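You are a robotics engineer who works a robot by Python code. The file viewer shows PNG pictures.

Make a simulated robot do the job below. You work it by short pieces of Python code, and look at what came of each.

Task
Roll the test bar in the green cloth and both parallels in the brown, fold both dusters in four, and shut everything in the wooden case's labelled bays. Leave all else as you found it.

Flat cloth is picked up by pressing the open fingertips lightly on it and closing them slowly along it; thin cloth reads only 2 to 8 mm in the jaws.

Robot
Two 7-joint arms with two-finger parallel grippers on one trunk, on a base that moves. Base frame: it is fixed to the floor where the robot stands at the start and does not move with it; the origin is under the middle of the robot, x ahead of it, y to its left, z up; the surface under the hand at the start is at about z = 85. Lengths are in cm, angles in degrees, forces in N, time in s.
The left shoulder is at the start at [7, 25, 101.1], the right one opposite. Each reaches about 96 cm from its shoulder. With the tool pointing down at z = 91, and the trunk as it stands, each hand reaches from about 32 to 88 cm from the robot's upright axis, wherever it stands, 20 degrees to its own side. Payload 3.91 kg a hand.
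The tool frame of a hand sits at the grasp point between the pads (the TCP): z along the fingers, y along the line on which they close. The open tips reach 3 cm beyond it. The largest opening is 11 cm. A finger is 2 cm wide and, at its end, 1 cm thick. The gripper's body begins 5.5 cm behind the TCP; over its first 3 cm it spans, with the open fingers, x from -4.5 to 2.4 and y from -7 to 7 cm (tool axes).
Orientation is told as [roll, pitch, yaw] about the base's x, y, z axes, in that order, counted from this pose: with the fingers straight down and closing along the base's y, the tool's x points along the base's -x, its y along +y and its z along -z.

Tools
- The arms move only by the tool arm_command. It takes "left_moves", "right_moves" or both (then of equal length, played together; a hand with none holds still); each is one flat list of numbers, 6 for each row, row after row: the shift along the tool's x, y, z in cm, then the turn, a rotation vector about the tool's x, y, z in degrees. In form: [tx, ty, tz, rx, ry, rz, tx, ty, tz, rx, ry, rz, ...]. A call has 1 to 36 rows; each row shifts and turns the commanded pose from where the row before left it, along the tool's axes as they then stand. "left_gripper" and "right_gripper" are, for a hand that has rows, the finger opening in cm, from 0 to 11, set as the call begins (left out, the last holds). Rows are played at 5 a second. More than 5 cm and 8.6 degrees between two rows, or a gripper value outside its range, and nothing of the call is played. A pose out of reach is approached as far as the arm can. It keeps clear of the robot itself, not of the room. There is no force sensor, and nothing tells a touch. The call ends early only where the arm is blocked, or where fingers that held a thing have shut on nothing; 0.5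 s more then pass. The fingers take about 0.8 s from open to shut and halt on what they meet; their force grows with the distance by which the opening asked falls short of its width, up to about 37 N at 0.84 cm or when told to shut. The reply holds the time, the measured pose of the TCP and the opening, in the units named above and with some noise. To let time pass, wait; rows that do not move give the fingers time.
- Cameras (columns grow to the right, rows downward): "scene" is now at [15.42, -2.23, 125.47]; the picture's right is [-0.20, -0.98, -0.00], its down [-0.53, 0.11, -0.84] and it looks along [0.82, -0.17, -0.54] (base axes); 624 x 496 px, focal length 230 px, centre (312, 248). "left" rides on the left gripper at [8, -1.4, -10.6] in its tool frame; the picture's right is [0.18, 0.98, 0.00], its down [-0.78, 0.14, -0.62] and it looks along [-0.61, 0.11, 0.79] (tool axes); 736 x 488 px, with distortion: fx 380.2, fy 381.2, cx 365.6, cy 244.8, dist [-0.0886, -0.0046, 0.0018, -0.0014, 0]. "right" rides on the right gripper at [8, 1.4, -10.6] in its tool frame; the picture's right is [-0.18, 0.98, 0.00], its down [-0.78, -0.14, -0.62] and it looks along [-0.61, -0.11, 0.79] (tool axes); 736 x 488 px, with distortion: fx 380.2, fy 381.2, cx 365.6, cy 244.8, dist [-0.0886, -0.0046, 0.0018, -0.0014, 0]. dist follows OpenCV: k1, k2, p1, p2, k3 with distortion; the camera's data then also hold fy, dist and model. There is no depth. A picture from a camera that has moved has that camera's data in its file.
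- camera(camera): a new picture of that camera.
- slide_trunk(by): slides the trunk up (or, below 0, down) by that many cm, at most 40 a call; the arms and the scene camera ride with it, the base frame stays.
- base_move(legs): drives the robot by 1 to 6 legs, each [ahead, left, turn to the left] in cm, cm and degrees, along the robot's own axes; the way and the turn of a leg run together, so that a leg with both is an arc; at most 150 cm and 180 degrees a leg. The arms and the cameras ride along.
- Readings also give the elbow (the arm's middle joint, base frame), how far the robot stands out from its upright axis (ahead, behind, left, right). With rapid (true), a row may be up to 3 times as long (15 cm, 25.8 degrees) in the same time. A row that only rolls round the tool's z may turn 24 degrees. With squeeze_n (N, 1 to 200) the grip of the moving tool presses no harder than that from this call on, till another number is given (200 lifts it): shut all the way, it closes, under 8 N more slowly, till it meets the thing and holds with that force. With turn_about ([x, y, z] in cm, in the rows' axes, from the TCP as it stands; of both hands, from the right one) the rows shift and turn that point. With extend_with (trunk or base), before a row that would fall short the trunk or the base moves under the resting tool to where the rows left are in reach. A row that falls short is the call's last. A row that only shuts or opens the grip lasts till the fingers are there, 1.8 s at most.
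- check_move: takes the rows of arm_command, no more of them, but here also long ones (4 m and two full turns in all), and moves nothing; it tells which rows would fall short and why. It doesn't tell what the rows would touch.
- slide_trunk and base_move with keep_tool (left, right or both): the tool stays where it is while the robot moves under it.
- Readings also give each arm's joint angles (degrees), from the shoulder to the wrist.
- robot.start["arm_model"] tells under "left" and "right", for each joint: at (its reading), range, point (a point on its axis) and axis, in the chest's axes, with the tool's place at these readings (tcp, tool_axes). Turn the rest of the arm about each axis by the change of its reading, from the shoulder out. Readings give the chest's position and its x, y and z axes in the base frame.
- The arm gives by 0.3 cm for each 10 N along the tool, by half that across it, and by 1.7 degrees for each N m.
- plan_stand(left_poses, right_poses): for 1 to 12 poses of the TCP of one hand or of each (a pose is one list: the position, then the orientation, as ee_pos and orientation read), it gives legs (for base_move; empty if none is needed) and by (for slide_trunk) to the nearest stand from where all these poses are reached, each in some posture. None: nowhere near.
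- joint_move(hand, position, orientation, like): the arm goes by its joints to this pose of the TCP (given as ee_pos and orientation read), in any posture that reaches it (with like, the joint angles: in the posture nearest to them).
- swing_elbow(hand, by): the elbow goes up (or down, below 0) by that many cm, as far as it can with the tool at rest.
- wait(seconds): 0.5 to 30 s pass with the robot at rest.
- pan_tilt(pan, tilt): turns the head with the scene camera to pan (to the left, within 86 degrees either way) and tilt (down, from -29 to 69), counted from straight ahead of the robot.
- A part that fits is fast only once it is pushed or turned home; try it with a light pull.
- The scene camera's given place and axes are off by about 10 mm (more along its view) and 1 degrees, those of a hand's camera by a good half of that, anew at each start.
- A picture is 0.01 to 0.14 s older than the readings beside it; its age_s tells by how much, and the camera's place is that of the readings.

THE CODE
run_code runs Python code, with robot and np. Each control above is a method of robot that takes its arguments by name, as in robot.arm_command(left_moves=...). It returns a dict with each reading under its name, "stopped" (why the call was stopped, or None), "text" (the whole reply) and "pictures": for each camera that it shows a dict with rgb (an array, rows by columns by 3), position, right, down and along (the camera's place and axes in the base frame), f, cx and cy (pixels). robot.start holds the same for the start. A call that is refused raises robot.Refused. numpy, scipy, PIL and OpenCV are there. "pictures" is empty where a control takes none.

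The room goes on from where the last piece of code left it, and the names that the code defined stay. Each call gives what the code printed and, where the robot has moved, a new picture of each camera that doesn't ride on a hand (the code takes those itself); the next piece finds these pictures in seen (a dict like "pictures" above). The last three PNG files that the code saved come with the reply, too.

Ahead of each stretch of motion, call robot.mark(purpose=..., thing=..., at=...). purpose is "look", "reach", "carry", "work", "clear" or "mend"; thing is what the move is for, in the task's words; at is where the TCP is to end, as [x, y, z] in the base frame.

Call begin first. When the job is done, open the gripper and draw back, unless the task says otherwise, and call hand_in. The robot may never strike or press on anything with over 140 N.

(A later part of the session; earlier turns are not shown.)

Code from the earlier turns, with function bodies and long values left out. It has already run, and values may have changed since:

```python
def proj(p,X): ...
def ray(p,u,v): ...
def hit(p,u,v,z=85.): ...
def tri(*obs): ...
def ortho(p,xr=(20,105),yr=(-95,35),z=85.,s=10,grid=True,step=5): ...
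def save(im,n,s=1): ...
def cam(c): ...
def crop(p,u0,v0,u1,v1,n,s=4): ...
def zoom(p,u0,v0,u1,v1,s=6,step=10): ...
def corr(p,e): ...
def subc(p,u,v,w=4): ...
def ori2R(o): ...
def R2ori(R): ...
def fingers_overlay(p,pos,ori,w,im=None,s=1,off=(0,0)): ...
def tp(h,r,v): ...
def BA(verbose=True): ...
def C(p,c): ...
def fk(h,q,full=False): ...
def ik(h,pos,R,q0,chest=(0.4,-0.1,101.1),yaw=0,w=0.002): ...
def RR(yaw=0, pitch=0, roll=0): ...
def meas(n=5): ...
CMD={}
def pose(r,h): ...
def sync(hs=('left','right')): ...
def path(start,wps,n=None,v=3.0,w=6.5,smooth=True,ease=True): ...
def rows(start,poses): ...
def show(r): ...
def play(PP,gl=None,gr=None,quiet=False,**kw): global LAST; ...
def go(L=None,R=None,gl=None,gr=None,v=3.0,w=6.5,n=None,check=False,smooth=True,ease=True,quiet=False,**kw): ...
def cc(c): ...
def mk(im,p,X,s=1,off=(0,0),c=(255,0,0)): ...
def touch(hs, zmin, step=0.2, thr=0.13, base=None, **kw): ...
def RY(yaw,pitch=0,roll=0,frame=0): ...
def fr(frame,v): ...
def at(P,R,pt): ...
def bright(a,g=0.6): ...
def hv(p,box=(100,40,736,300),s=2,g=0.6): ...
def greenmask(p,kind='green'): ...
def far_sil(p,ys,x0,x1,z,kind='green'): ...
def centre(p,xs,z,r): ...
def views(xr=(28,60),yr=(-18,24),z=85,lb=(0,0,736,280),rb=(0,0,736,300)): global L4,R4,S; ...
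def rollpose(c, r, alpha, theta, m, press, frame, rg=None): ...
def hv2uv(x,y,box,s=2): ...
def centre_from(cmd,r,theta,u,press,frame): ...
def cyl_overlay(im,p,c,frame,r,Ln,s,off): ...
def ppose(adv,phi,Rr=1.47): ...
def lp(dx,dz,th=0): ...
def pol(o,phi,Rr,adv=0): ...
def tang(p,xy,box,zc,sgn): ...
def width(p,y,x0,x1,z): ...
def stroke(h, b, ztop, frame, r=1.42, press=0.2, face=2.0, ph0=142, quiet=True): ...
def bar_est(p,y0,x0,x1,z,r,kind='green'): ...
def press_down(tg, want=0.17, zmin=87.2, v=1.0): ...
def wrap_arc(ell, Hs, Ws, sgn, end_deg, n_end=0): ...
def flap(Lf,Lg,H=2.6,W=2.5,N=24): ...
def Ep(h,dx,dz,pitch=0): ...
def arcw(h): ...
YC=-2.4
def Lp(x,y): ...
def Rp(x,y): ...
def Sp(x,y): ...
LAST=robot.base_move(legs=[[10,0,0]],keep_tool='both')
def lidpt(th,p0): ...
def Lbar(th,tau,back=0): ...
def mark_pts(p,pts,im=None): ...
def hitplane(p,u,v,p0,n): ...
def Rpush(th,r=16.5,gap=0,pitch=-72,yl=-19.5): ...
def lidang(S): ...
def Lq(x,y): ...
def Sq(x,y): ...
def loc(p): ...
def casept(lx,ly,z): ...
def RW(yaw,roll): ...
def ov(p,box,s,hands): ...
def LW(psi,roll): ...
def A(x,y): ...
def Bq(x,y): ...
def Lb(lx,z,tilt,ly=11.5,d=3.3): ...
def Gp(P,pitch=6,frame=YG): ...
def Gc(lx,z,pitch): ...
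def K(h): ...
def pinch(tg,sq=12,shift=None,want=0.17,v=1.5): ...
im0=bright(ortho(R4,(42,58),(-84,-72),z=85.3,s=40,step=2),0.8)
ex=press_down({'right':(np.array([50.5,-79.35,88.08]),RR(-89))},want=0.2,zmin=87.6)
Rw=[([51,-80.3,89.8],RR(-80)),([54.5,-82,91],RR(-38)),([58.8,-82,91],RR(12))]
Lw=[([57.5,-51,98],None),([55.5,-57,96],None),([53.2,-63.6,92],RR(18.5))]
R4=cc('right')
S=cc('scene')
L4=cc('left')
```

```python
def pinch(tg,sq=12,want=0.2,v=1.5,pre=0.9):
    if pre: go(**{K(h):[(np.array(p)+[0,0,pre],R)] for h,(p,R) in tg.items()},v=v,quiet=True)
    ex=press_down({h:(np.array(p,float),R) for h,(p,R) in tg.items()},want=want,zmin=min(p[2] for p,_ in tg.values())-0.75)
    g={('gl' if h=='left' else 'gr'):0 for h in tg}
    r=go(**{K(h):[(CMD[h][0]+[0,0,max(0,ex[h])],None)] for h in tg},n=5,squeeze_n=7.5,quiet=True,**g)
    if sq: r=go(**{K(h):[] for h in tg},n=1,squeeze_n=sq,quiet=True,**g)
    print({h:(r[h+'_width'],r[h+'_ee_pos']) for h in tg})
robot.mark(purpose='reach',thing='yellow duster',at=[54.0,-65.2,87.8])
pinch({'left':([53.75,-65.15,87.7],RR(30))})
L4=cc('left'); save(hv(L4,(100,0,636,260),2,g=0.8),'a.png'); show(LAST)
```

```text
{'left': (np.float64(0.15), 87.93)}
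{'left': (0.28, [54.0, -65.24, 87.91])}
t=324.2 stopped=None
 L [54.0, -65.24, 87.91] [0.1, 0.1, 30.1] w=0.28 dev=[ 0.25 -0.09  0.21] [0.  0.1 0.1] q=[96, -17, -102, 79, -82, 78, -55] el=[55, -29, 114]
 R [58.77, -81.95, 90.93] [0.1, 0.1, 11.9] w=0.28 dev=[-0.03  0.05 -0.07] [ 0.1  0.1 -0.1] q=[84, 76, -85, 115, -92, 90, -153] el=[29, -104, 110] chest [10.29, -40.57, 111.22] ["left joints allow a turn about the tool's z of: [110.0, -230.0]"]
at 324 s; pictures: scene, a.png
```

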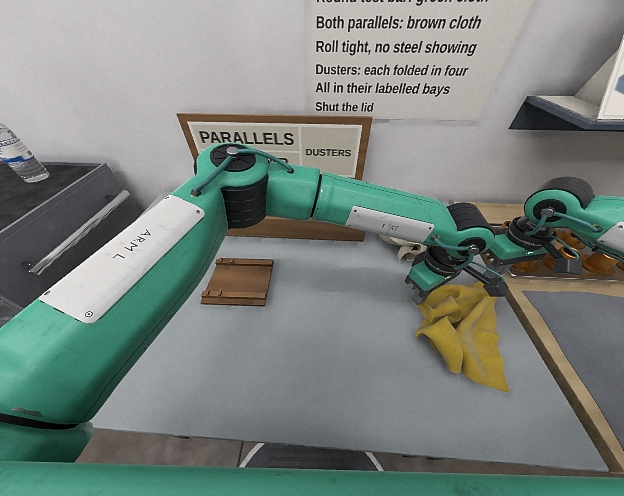

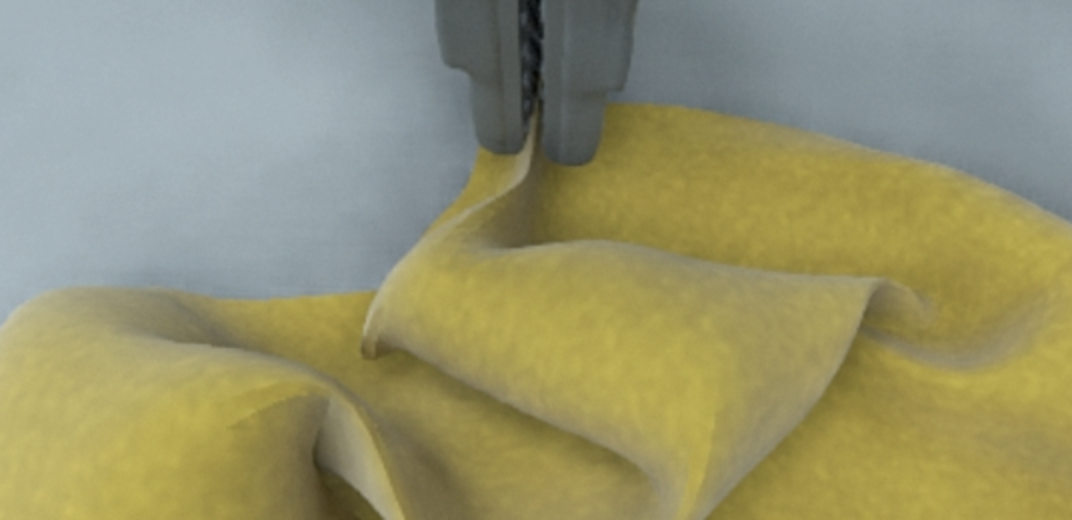

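```python
def two(c,sep,pitch=0,frame=0,yawL=0,yawR=0):
    c=np.array(c,float); e=fr(frame,[0,sep/2,0])
    return (c+e,RY(yawL,pitch,0,frame)),(c-e+[-0.2,0.4,0.35],RY(yawR,pitch,0,frame))
W=[two([57,-71.5,94],17.6,-3,13,8,0),two([59,-62,105],17.9,-14,7),two([62,-51,115],18.2,-26,2),two([63.5,-46,119],18.3,-30,0)]
Lw=[w[0] for w in W]; Rw=[w[1] for w in W]
go(L=Lw,R=Rw,v=3,check=True)
robot.mark(purpose='work',thing='yellow duster',at=list(Lw[-1][0]))
go(L=Lw,R=Rw,v=3)
R4=cc('right'); S=cc('scene'); L4=cc('left')
save(np.vstack([hv(L4,(0,0,736,260),1.6,g=0.8),hv(R4,(0,0,736,260),1.6,g=0.8)]),'a.png'); save(zoom(S,220,70,460,300,4),'b.png')
```

```text
18 rows; every row is in reach
t=328.2 stopped=None
 L [63.73, -36.91, 119.07] [0.1, -29.9, -0.1] w=0.28 dev=[ 0.23 -0.06  0.07] [ 0.1  0.1 -0.1] q=[123, 25, -90, 107, -87, 91, -98] el=[48, -1, 132]
 R [63.35, -54.66, 119.32] [-0.2, -30.0, 0.1] w=0.28 dev=[ 0.05  0.09 -0.03] [-0.2 -0.  -0. ] q=[112, 39, -75, 114, -92, 102, -106] el=[47, -89, 124] chest [10.33, -40.34, 111.17] ["left joints allow a turn about the tool's z of: [70.0, -270.0]", "right joints allow a turn about the tool's z of: [280.0, -60.0]"]
at 329 s; pictures: scene, a.png, b.png
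```

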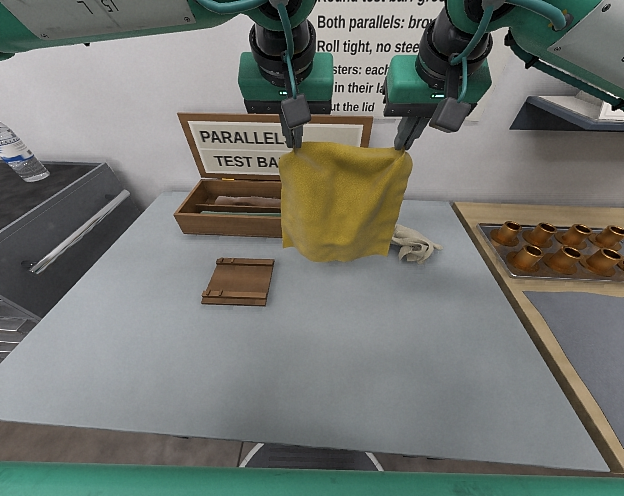

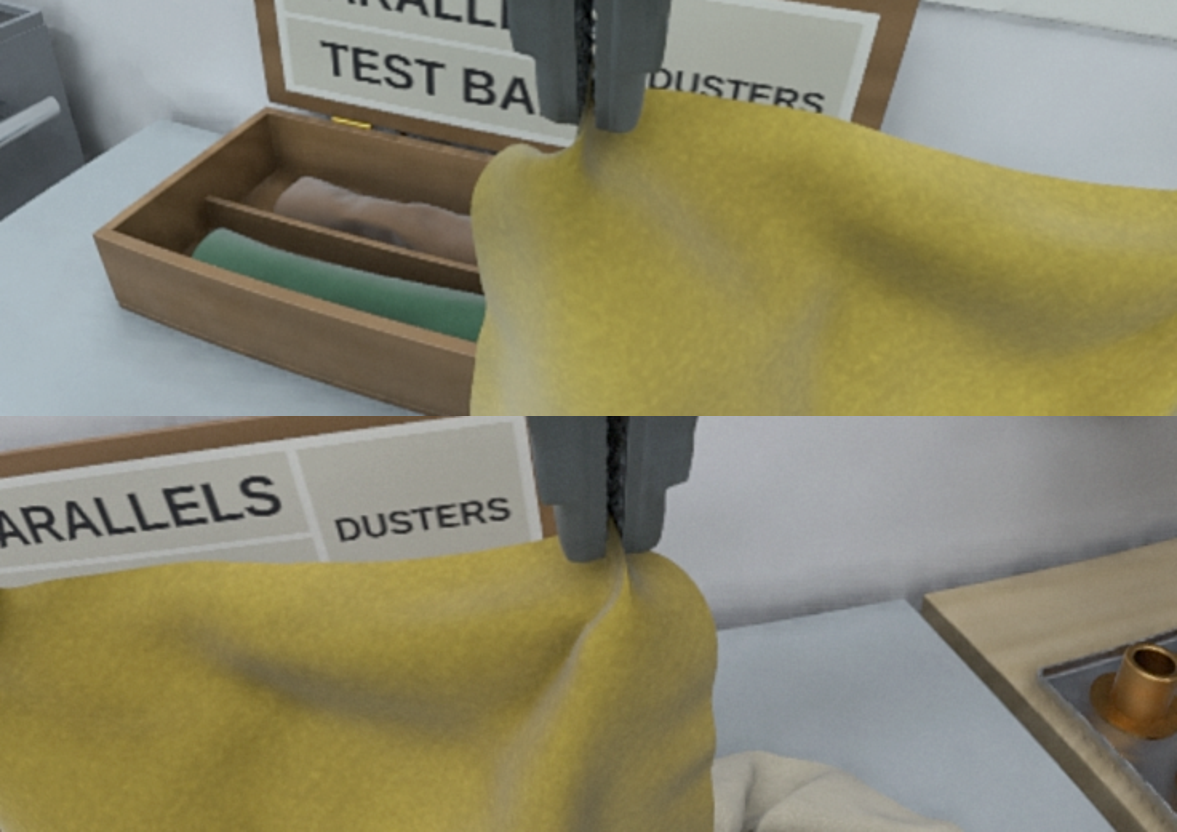

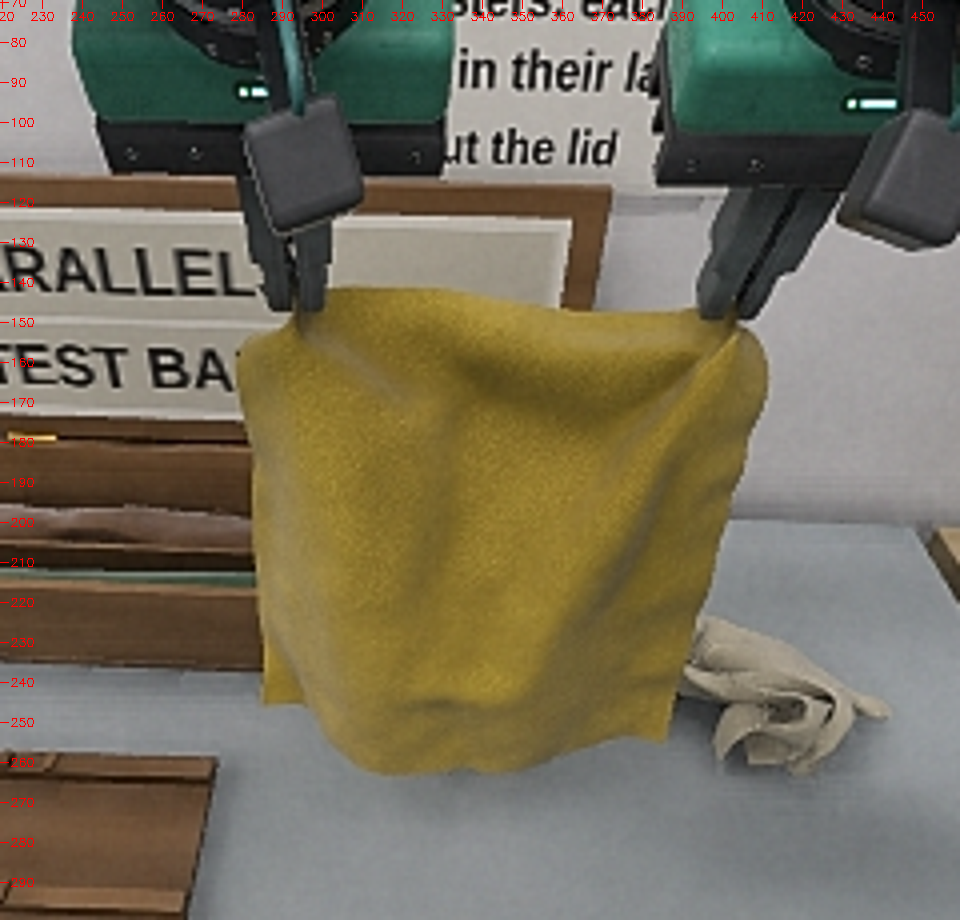

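```python
print('bottom',hitplane(S,335,262,[59.5,0,0],[1,0,0]).round(1),hitplane(S,285,245,[67,0,0],[1,0,0]).round(1),hitplane(S,386,254,[65,0,0],[1,0,0]).round(1))
def tips(c,sep,pitch=0,frame=0):
    R=RY(0,pitch,0,frame); return two(np.array(c,float)-R@[0,0,3],sep,pitch,frame)
W=[tips([65,-46,113.5],19,-28),tips([61,-46,108.5],19.2,-21),tips([54,-46,102],19.2,-10),tips([46,-46,96.3],19.2,1),tips([41,-46,94.3],19.2,7)]
Lw=[w[0] for w in W]; Rw=[w[1] for w in W]
go(L=Lw,R=Rw,v=2,check=True)
robot.mark(purpose='work',thing='yellow duster',at=list(Lw[-1][0]))
go(L=Lw,R=Rw,v=2)
R4=cc('right'); S=cc('scene'); L4=cc('left')
save(np.vstack([hv(L4,(0,0,736,300),1.6,g=0.8),hv(R4,(0,0,736,300),1.6,g=0.8)]),'a.png'); save(ortho(S,(34,72),(-68,-24),z=85,s=24,step=2),'b.png')
```

```text
bottom [ 59.5 -45.3  92. ] [ 67.  -32.9  89.8] [ 65.  -58.9  89. ]
20 rows; every row is in reach
t=335.3 stopped=None
 L [41.55, -36.47, 97.42] [0.1, 7.4, 0.1] w=0.28 dev=[ 0.18 -0.07  0.14] [0.1 0.4 0.1] q=[105, 24, -94, 133, -71, 80, -73] el=[53, -1, 121]
 R [41.2, -55.14, 97.63] [0.0, 7.1, 0.0] w=0.28 dev=[0.03 0.06 0.  ] [0.  0.1 0. ] q=[94, 44, -82, 142, -73, 93, -81] el=[47, -92, 113] chest [10.31, -40.36, 111.16] ["left joints allow a turn about the tool's z of: [100.0, -330.0]", "right joints allow a turn about the tool's z of: [260.0, -90.0]"]
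at 335 s; pictures: scene, a.png, b.png
```

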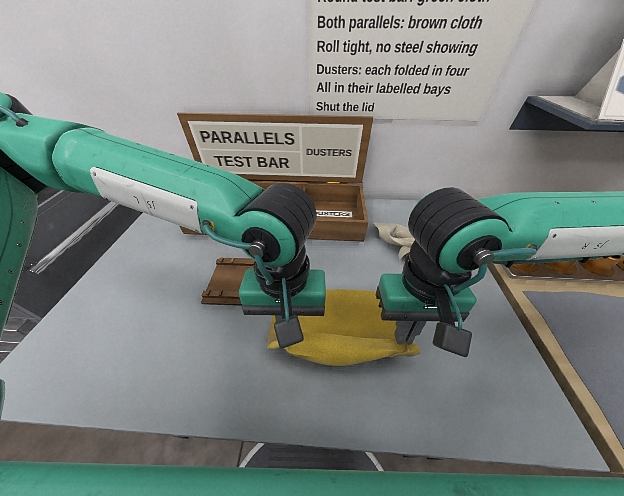

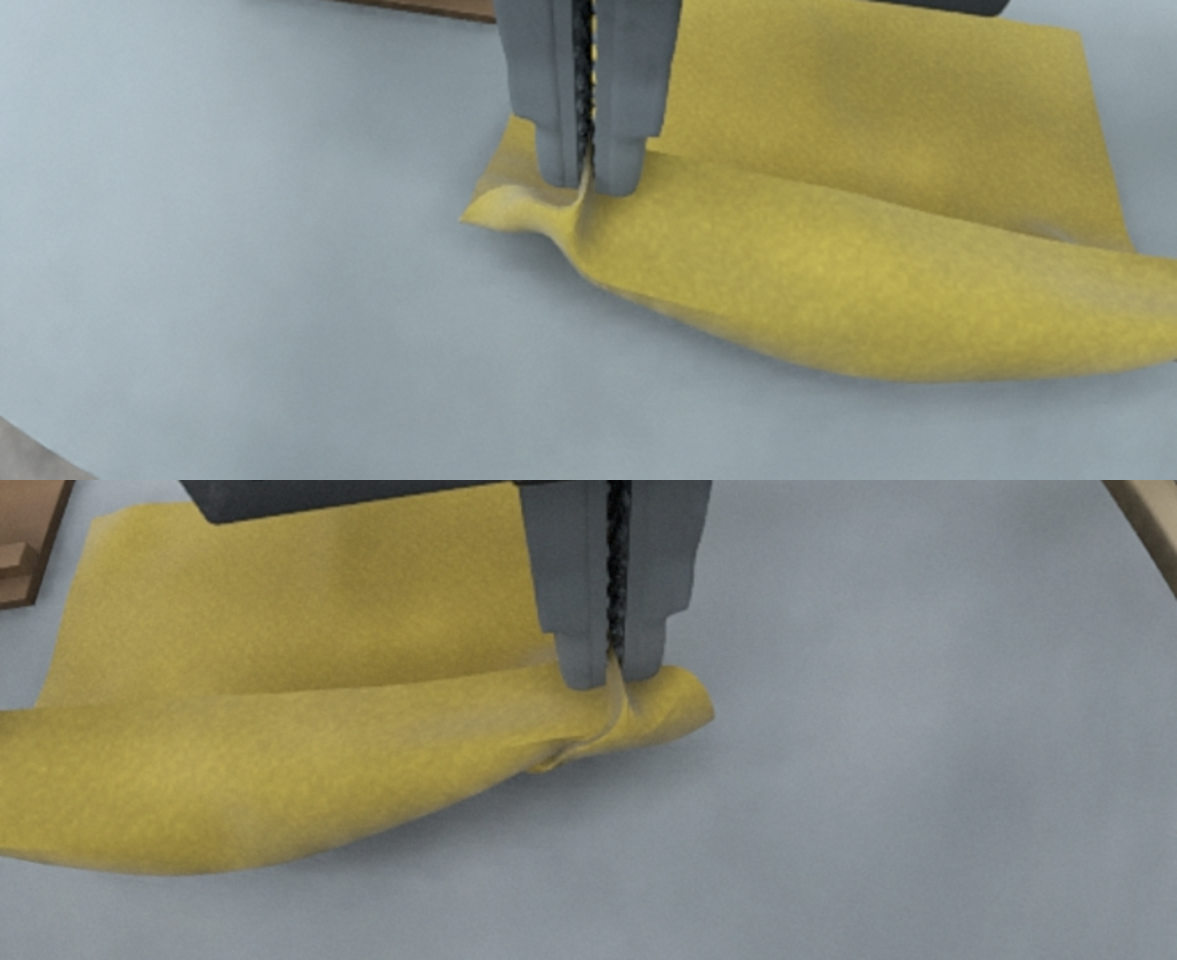

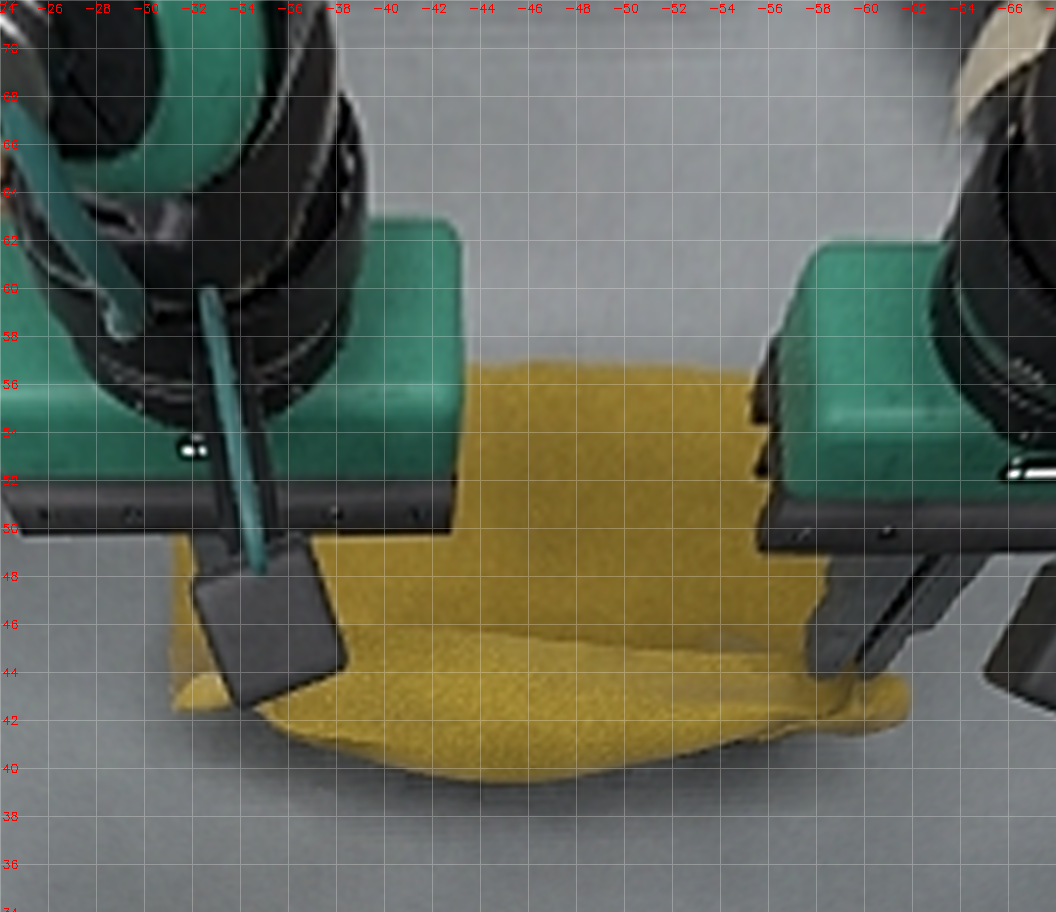

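```python
save(np.hstack([bright(ortho(R4,(38,62),(-62,-26),z=85.35,s=22,step=2),0.8),bright(ortho(L4,(38,62),(-64,-28),z=85.0,s=22,step=2),0.8)]),'a.png')
B3=(0,0,736,300)
print('far right (L cam)',hit(L4,*hv2uv(1080,32,B3,1.6),85.0).round(2),'side',hit(L4,*hv2uv(1132,250,B3,1.6),85.0).round(2))
print('far left (R cam)',hit(R4,*hv2uv(92,40,B3,1.6),85.35).round(2),'side',hit(R4,*hv2uv(40,225,B3,1.6),85.35).round(2))
```

```text
far right (L cam) [ 56.   -58.62  85.  ] side [ 44.62 -58.64  85.  ]
far left (R cam) [ 56.22 -31.64  85.35] side [ 46.25 -31.27  85.35]
at 335 s; pictures: a.png
```

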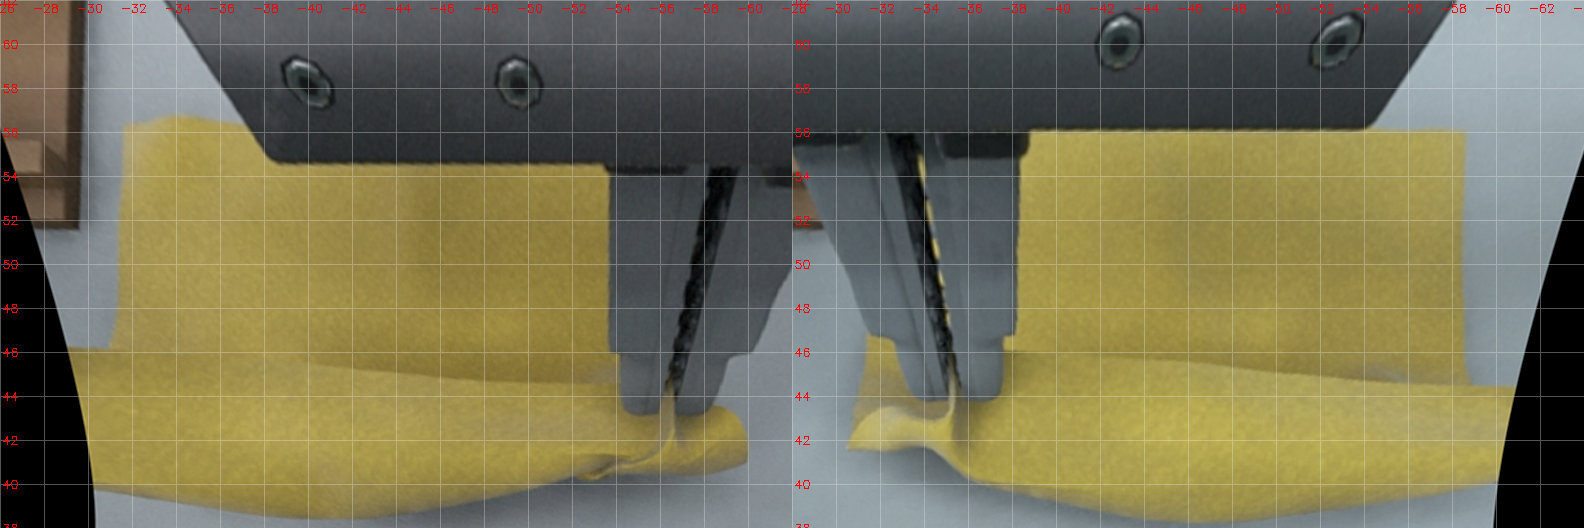

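```python
W=[tips([46.5,-45.6,93.0],19.3,4),tips([52,-45.3,89.6],19.4,0),tips([55.3,-45.2,86.3],19.5,0)]
Lw=[w[0] for w in W]; Rw=[w[1] for w in W]
robot.mark(purpose='work',thing='yellow duster',at=list(Lw[-1][0]))
go(L=Lw,R=Rw,v=1.7)
R4=cc('right'); S=cc('scene'); L4=cc('left')
save(np.vstack([hv(L4,(0,0,736,300),1.6,g=0.8),hv(R4,(0,0,736,300),1.6,g=0.8)]),'a.png'); save(ortho(S,(36,66),(-66,-26),z=85,s=26,step=2),'b.png')
```

```text
t=338.3 stopped=None
 L [55.54, -35.52, 89.46] [0.2, 0.3, 0.1] w=0.28 dev=[ 0.24 -0.07  0.16] [0.2 0.3 0.1] q=[98, 26, -103, 118, -88, 79, -90] el=[53, 1, 116]
 R [55.13, -54.5, 89.64] [0.1, 0.3, 0.2] w=0.28 dev=[ 0.03  0.05 -0.01] [0.1 0.3 0.2] q=[86, 42, -90, 124, -93, 90, -98] el=[48, -91, 109] chest [10.37, -40.36, 111.09] ["left joints allow a turn about the tool's z of: [80.0, -260.0]", "right joints allow a turn about the tool's z of: [270.0, -70.0]"]
at 338 s; pictures: scene, a.png, b.png
```

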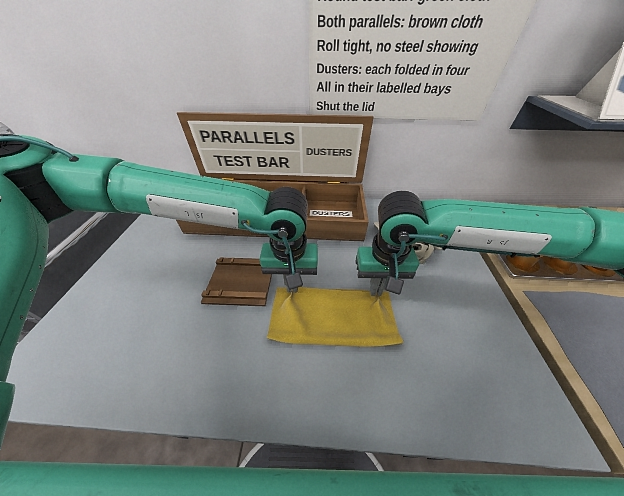

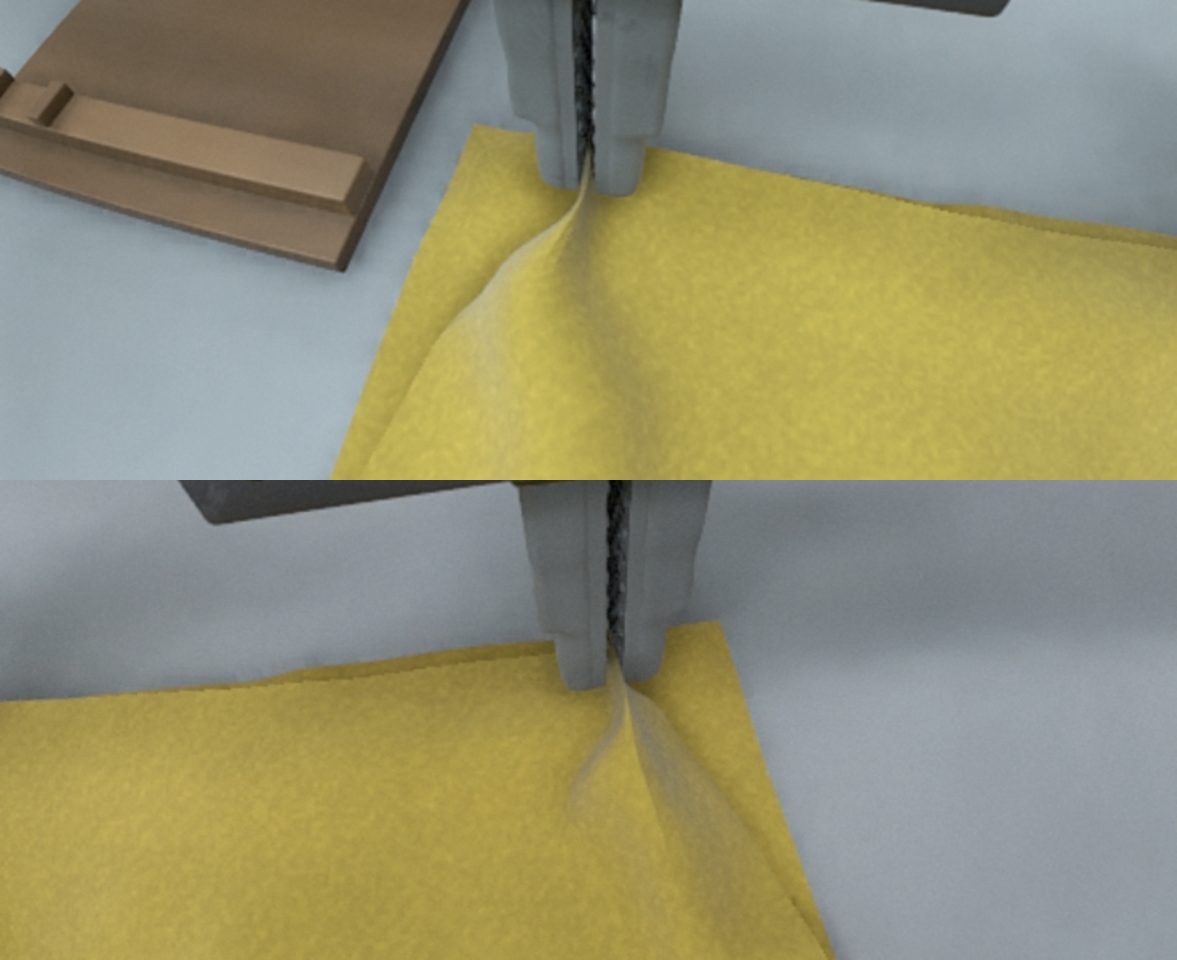

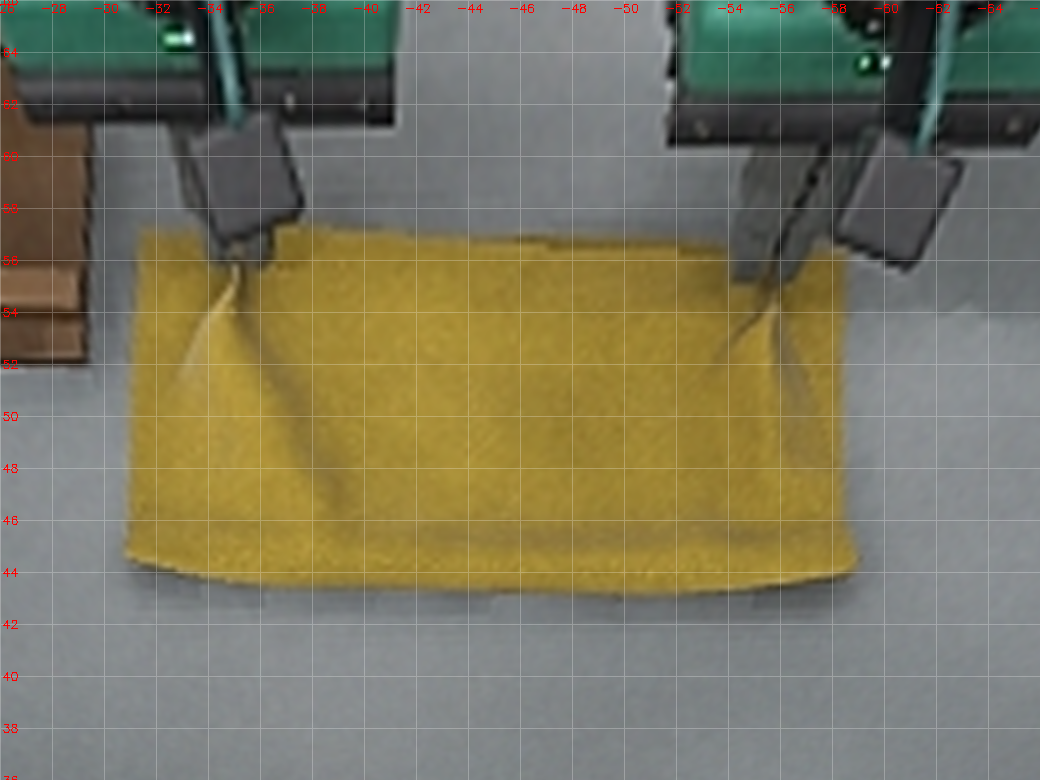

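```python
robot.mark(purpose='work',thing='yellow duster',at=[55.5,-35.4,88.4])
go(L=[([55.35,-35.4,88.25],RR(0))],R=[([55.4,-54.6,88.7],RR(0))],n=2,quiet=True)
robot.mark(purpose='clear',thing='yellow duster',at=[55,-32.5,93])
go(L=[([55.35,-33.9,88.25],RR(0))],R=[([55.4,-56.1,88.7],RR(0))],gl=3.6,gr=3.6,n=3,quiet=True)
go(L=[([55.35,-33.2,88.9],RR(0)),([54.5,-32.5,93],RR(0))],R=[([55.4,-56.8,89.3],RR(0)),([54.5,-57.5,93.4],RR(0))],v=2)
R4=cc('right'); S=cc('scene'); L4=cc('left')
save(np.vstack([hv(L4,(0,0,736,300),1.6,g=0.8),hv(R4,(0,0,736,300),1.6,g=0.8)]),'a.png'); save(ortho(S,(36,66),(-66,-26),z=85,s=26,step=2),'b.png')
```

```text
t=341.6 stopped=None
 L [54.71, -32.53, 93.14] [0.3, -0.2, 0.1] w=3.58 dev=[ 0.21 -0.03  0.14] [ 0.3 -0.2  0.1] q=[102, 32, -101, 122, -84, 81, -91] el=[51, 4, 118]
 R [54.55, -57.41, 93.45] [0.1, 0.3, 0.2] w=3.58 dev=[0.05 0.09 0.05] [0.1 0.3 0.2] q=[89, 47, -86, 127, -89, 93, -101] el=[46, -93, 111] chest [10.34, -40.35, 111.22] ["left joints allow a turn about the tool's z of: [80.0, -290.0]", "right joints allow a turn about the tool's z of: [270.0, -70.0]"]
at 342 s; pictures: scene, a.png, b.png
```

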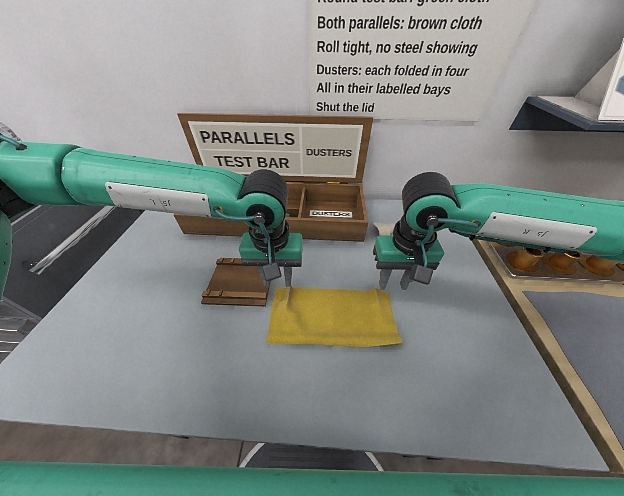

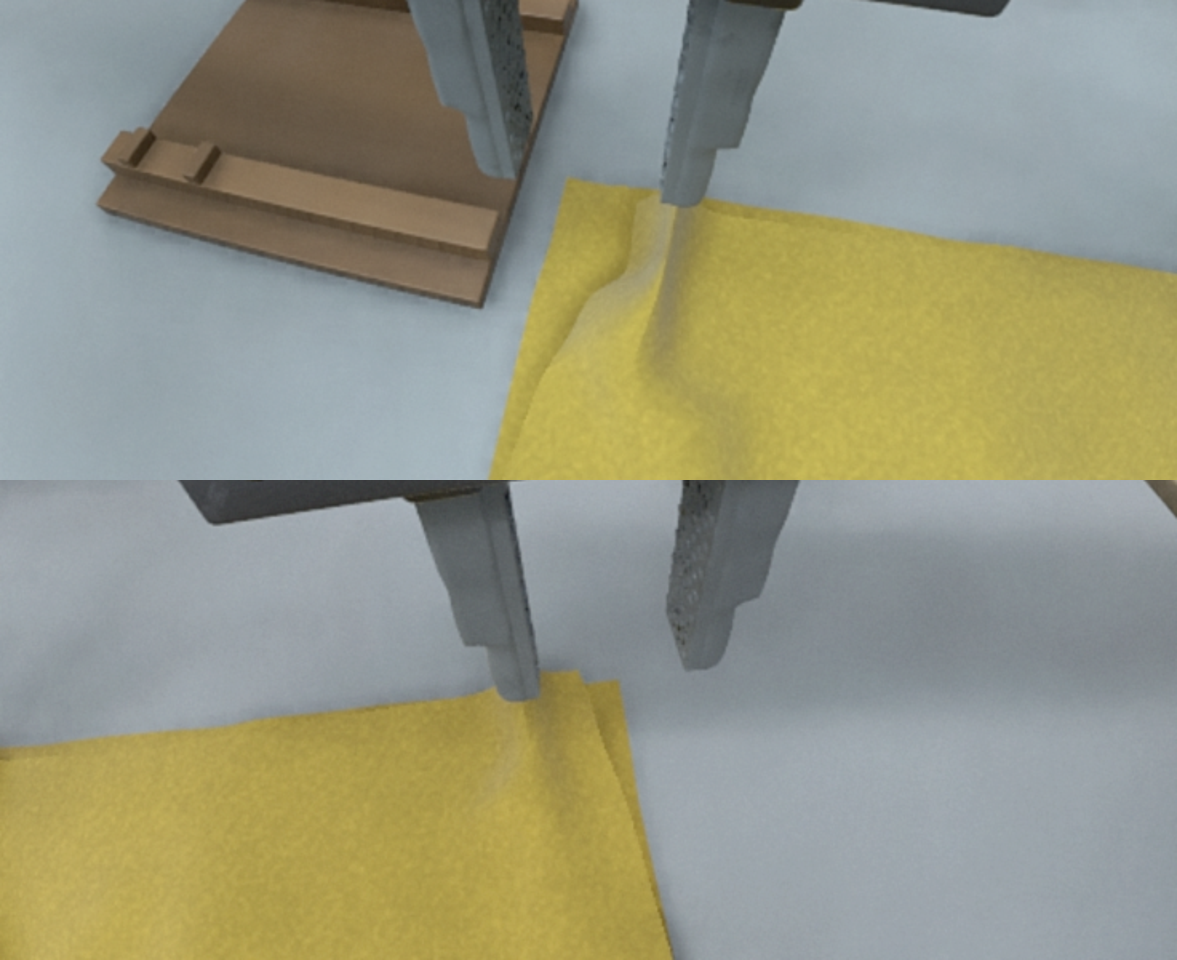

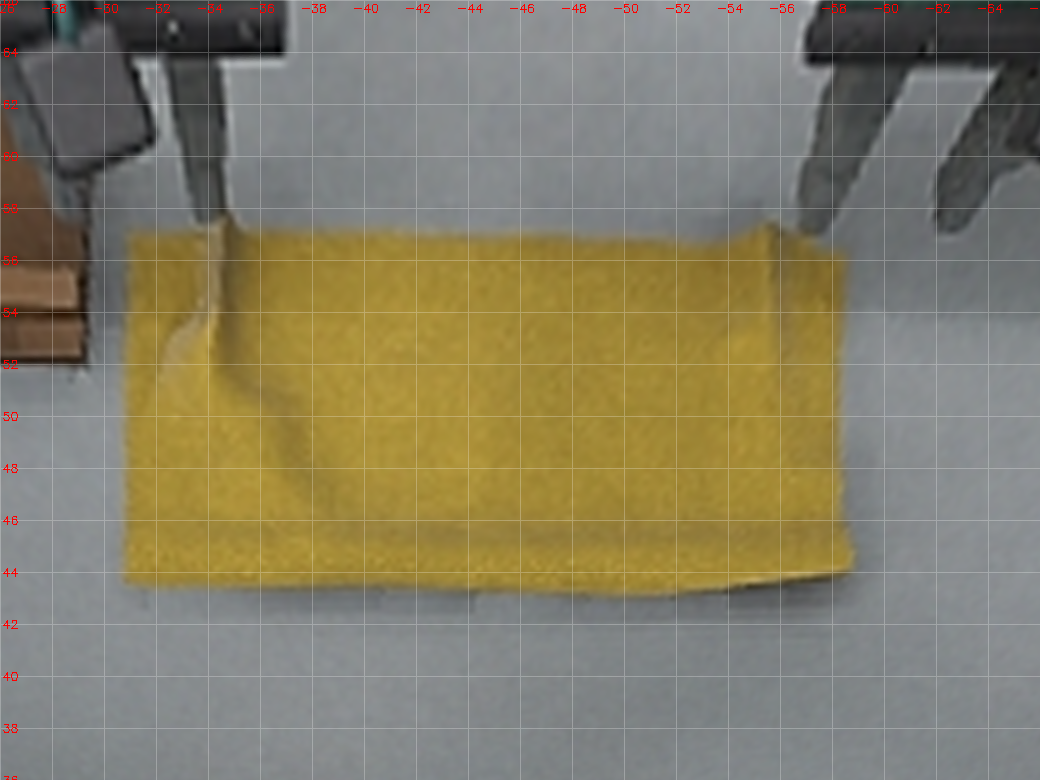

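```python
robot.mark(purpose='work',thing='yellow duster',at=[55.2,-32.2,88.1])
go(L=[([54.9,-34.2,90.6],RR(0)),([55.0,-33.9,89.0],RR(0)),([55.0,-33.2,88.0],RR(0)),([55.0,-32.2,87.92],RR(0))],
   R=[([54.9,-55.4,90.6],RR(0)),([55.0,-55.5,89.2],RR(0)),([55.0,-56.0,88.42],RR(0)),([55.0,-57.0,88.35],RR(0))],gl=0.5,gr=0.5,v=1.3)
robot.mark(purpose='reach',thing='yellow duster',at=[50,-44.5,93])
go(L=[([55.0,-31.9,90.5],RR(0)),([56,-26,96],RR(0)),([58,-21,99],RR(0))],
   R=[([55.0,-57.0,90.6],RR(0)),([52.5,-52,93],RR(0)),([50,-44.6,92.5],RR(0))],v=2.5)
R4=cc('right'); S=cc('scene'); L4=cc('left')
save(np.vstack([hv(L4,(0,0,736,300),1.6,g=0.8),hv(R4,(0,0,736,300),1.6,g=0.8)]),'a.png'); save(np.vstack([ortho(S,(40,62),(-66,-26),z=85,s=26,step=2),bright(ortho(R4,(40,62),(-66,-26),z=85.5,s=26,step=2),0.8)]),'b.png')
```

```text
t=343.4 stopped=None
 L [55.15, -32.31, 88.14] [-0.2, 0.0, 0.1] w=0.9 dev=[ 0.15 -0.11  0.22] [-0.2 -0.   0.1] q=[98, 31, -105, 121, -90, 77, -91] el=[52, 4, 115]
 R [55.02, -56.96, 88.47] [0.1, 0.0, 0.2] w=1.06 dev=[0.02 0.04 0.12] [0.1 0.  0.2] q=[85, 46, -90, 126, -95, 89, -101] el=[46, -93, 109] chest [10.34, -40.35, 111.12] ["left joints allow a turn about the tool's z of: [80.0, -260.0]", "right joints allow a turn about the tool's z of: [270.0, -70.0]"]
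t=346.3 stopped=None
 L [58.15, -21.09, 99.13] [0.0, 0.1, 0.1] w=0.59 dev=[ 0.15 -0.09  0.13] [-0.   0.1  0.1] q=[108, 48, -100, 120, -78, 87, -109] el=[44, 13, 120]
 R [50.06, -44.54, 92.47] [-0.1, 0.3, 0.2] w=0.42 dev=[ 0.06  0.06 -0.03] [-0.1  0.3  0.2] q=[89, 26, -88, 126, -90, 92, -81] el=[54, -81, 110] chest [10.35, -40.23, 111.13] ["left joints allow a turn about the tool's z of: [60.0, -290.0]", "right joints allow a turn about the tool's z of: [250.0, -90.0]"]
at 346 s; pictures: scene, a.png, b.png
```

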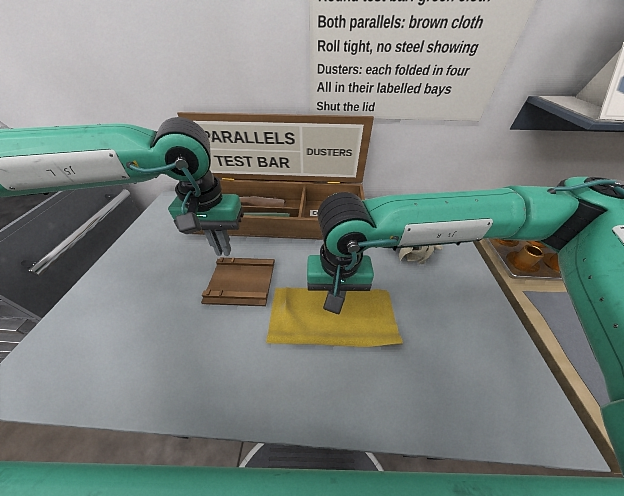

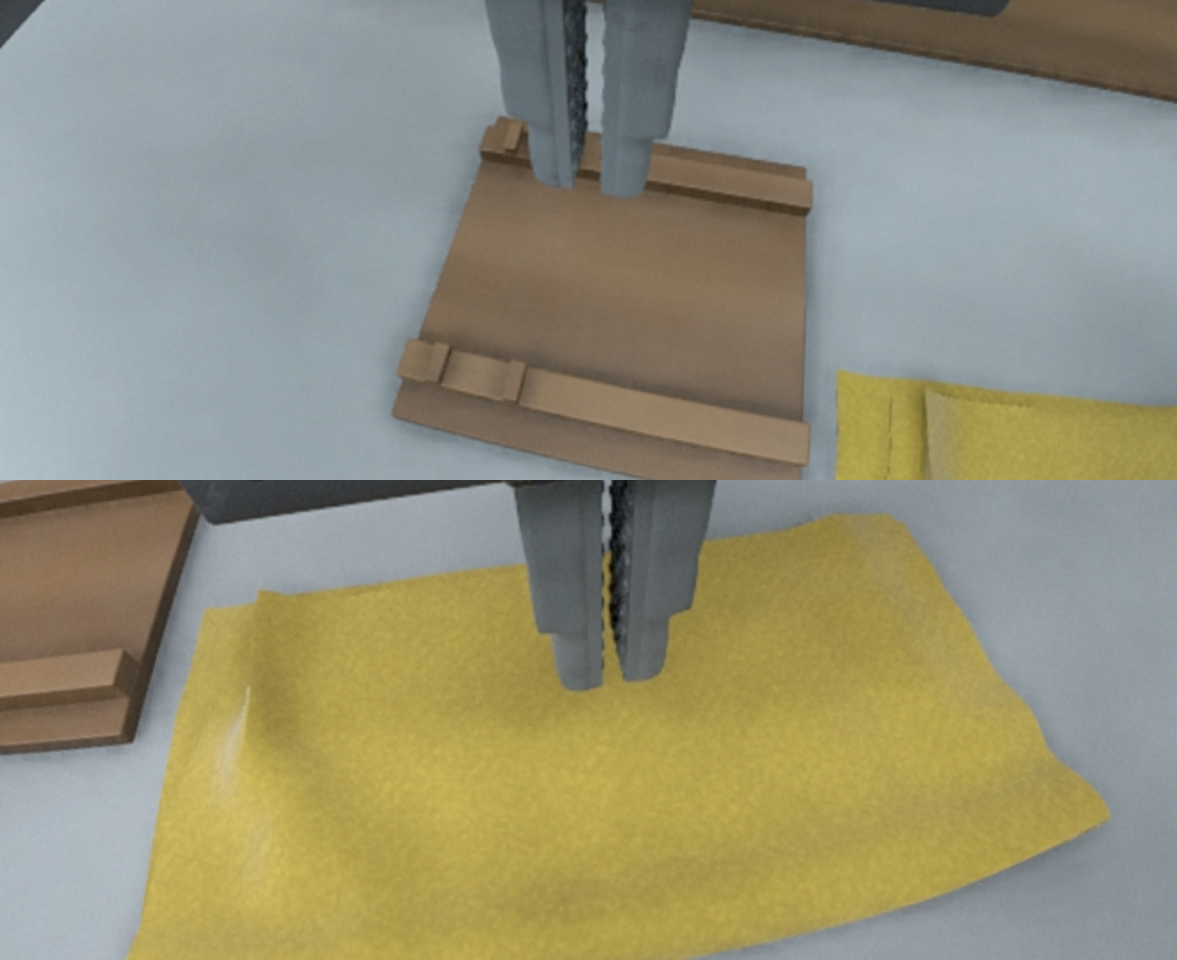

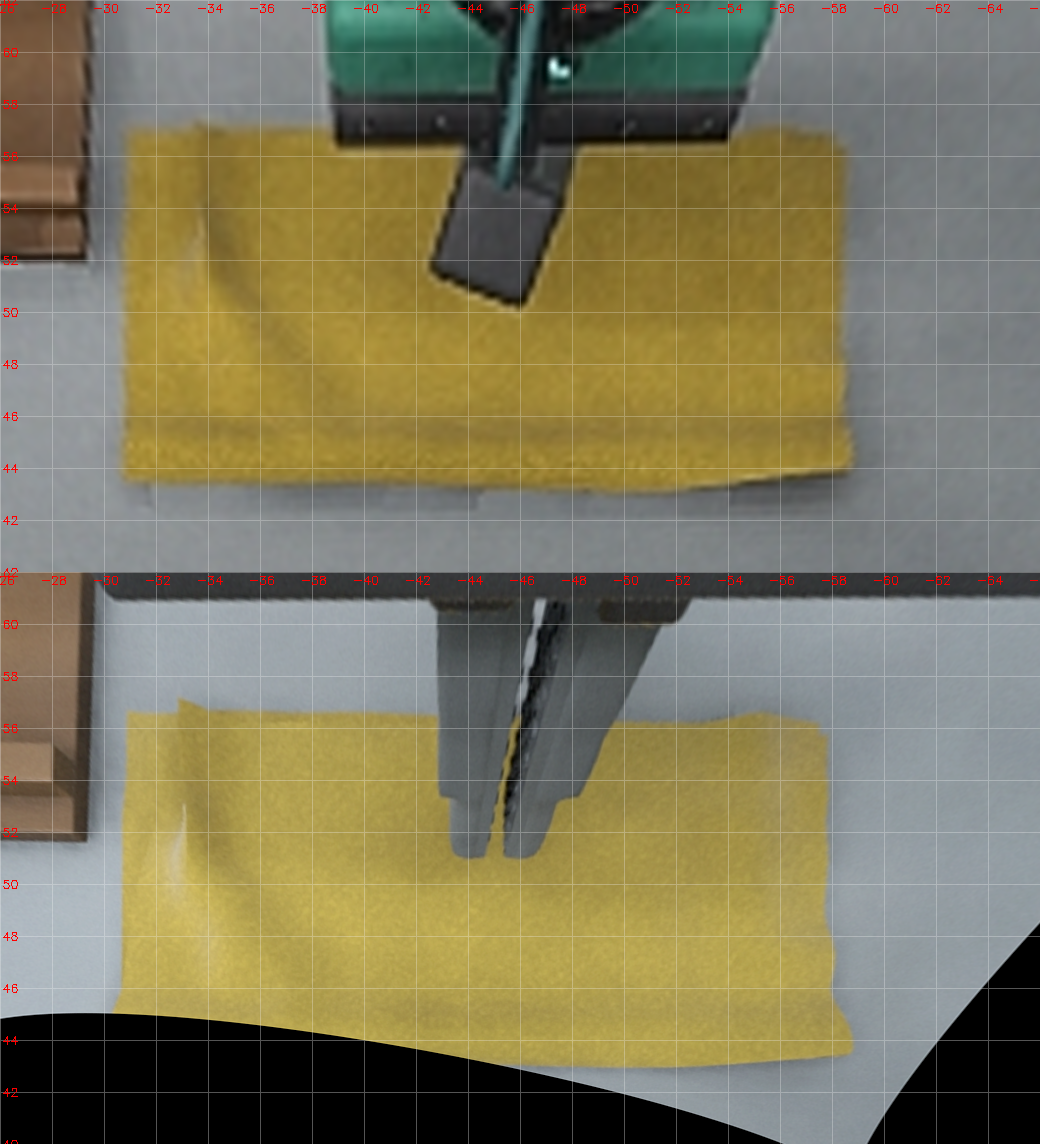

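```python
robot.mark(purpose='reach',thing='yellow duster',at=[50.2,-44.3,88.3])
go(R=[([50.2,-44.35,89.4],RR(-1))],gr=6.5,n=4,quiet=True)
pinch({'right':([50.2,-44.35,88.2],RR(-1))},sq=0,want=0.25,pre=0)
R4=cc('right'); S=cc('scene'); L4=cc('left')
save(np.vstack([hv(L4,(0,0,736,300),1.6,g=0.8),hv(R4,(0,0,736,300),1.6,g=0.8)]),'a.png'); save(zoom(S,250,260,420,360,6),'b.png')
```

```text
{'right': (np.float64(0.22), 88.38)}
{'right': (0.48, [50.24, -44.27, 88.38])}
at 354 s; pictures: scene, a.png, b.png
```

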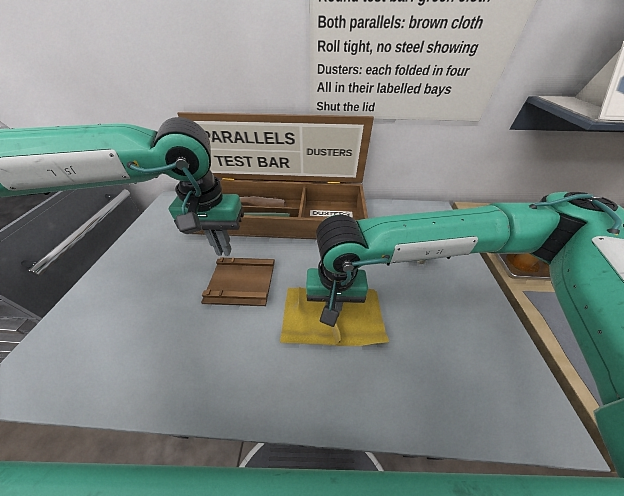

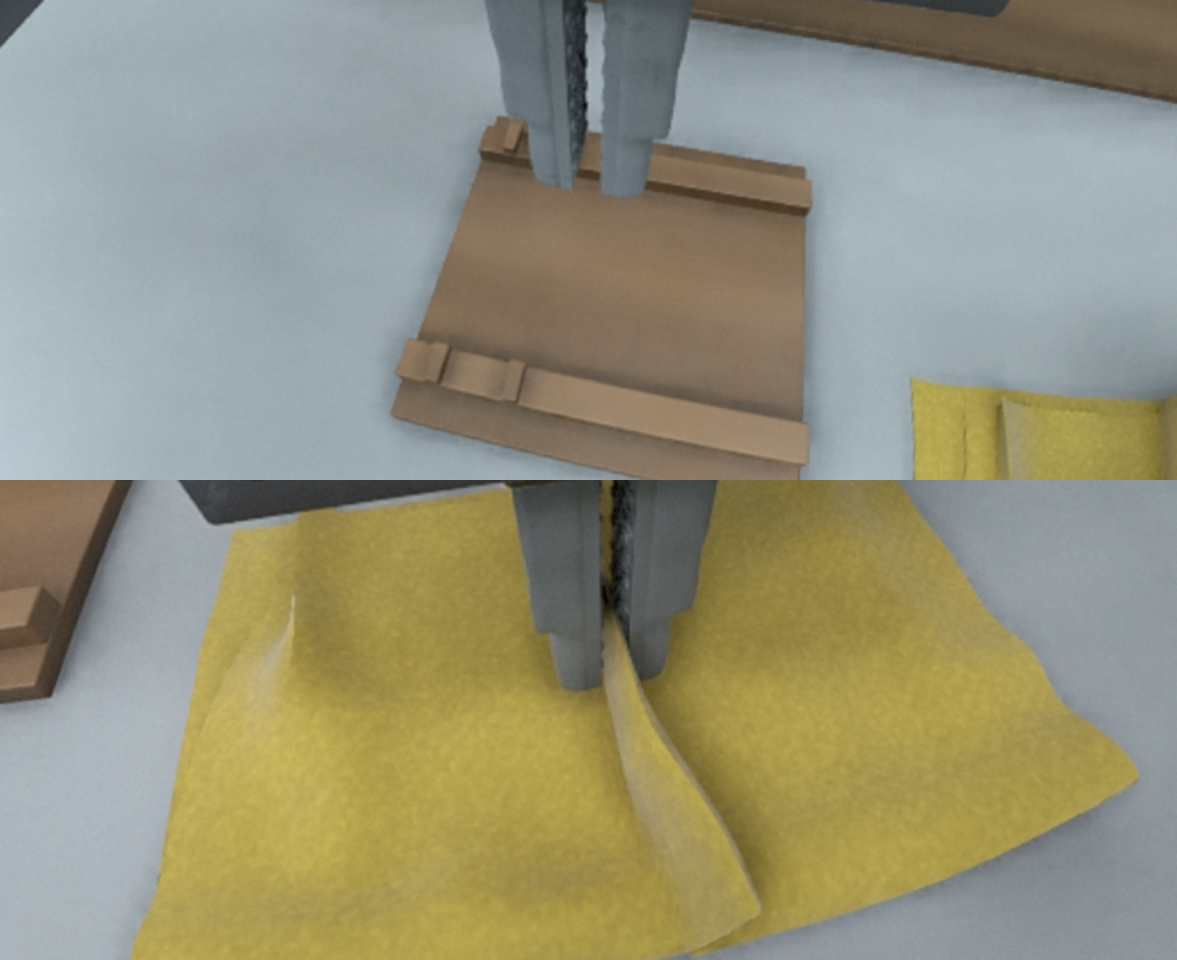

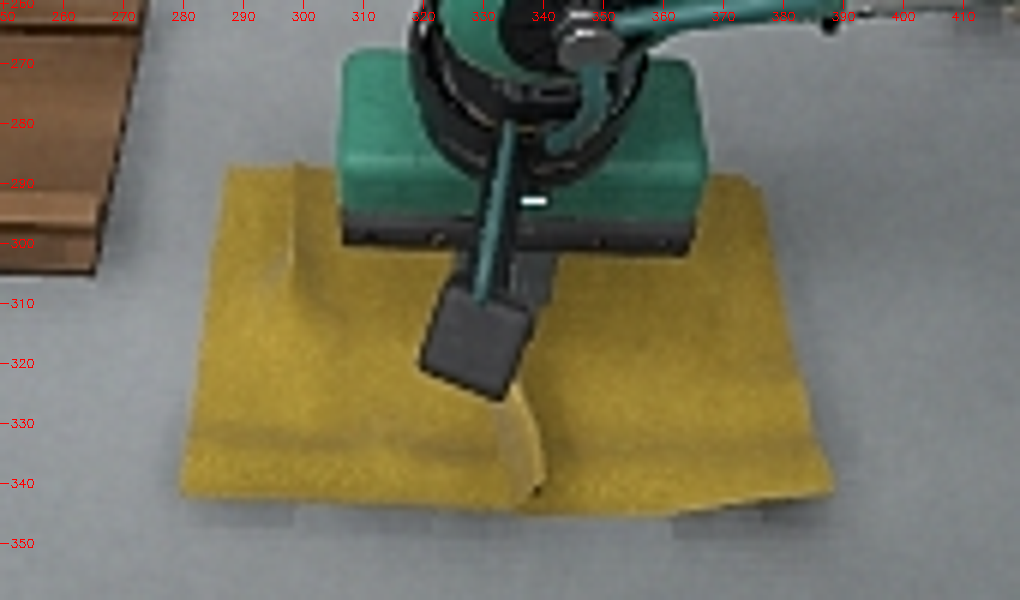

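```python
robot.mark(purpose='work',thing='yellow duster',at=[62,-38,104])
go(R=[],gr=0,n=1,squeeze_n=12,quiet=True)
go(R=[([50.3,-44.3,93],None),([52,-44,100],None),([62,-39,105],RY(0,0,0,YC))],L=[([57,-20,100],None),([55,-16,102],RR(30))],v=2.2)
R4=cc('right'); S=cc('scene'); L4=cc('left')
save(np.vstack([hv(L4,(0,0,736,300),1.6,g=0.8),hv(R4,(0,0,736,300),1.6,g=0.8)]),'a.png'); save(zoom(S,230,160,400,300,6),'b.png')
```

```text
t=357.1 stopped=None
 L [55.25, -16.1, 102.1] [0.2, 0.0, 30.3] w=0.59 dev=[ 0.25 -0.1   0.1 ] [0.2 0.1 0.3] q=[113, 57, -100, 125, -74, 91, -82] el=[39, 17, 120]
 R [62.1, -38.92, 104.94] [-0.2, 0.1, -2.3] w=0.48 dev=[ 0.1   0.08 -0.06] [-0.2  0.1  0.1] q=[98, 17, -81, 98, -80, 100, -95] el=[55, -75, 117] chest [10.37, -40.15, 111.21] ["left joints allow a turn about the tool's z of: [90.0, -260.0]", "right joints allow a turn about the tool's z of: [310.0, -70.0]"]
at 358 s; pictures: scene, a.png, b.png
```

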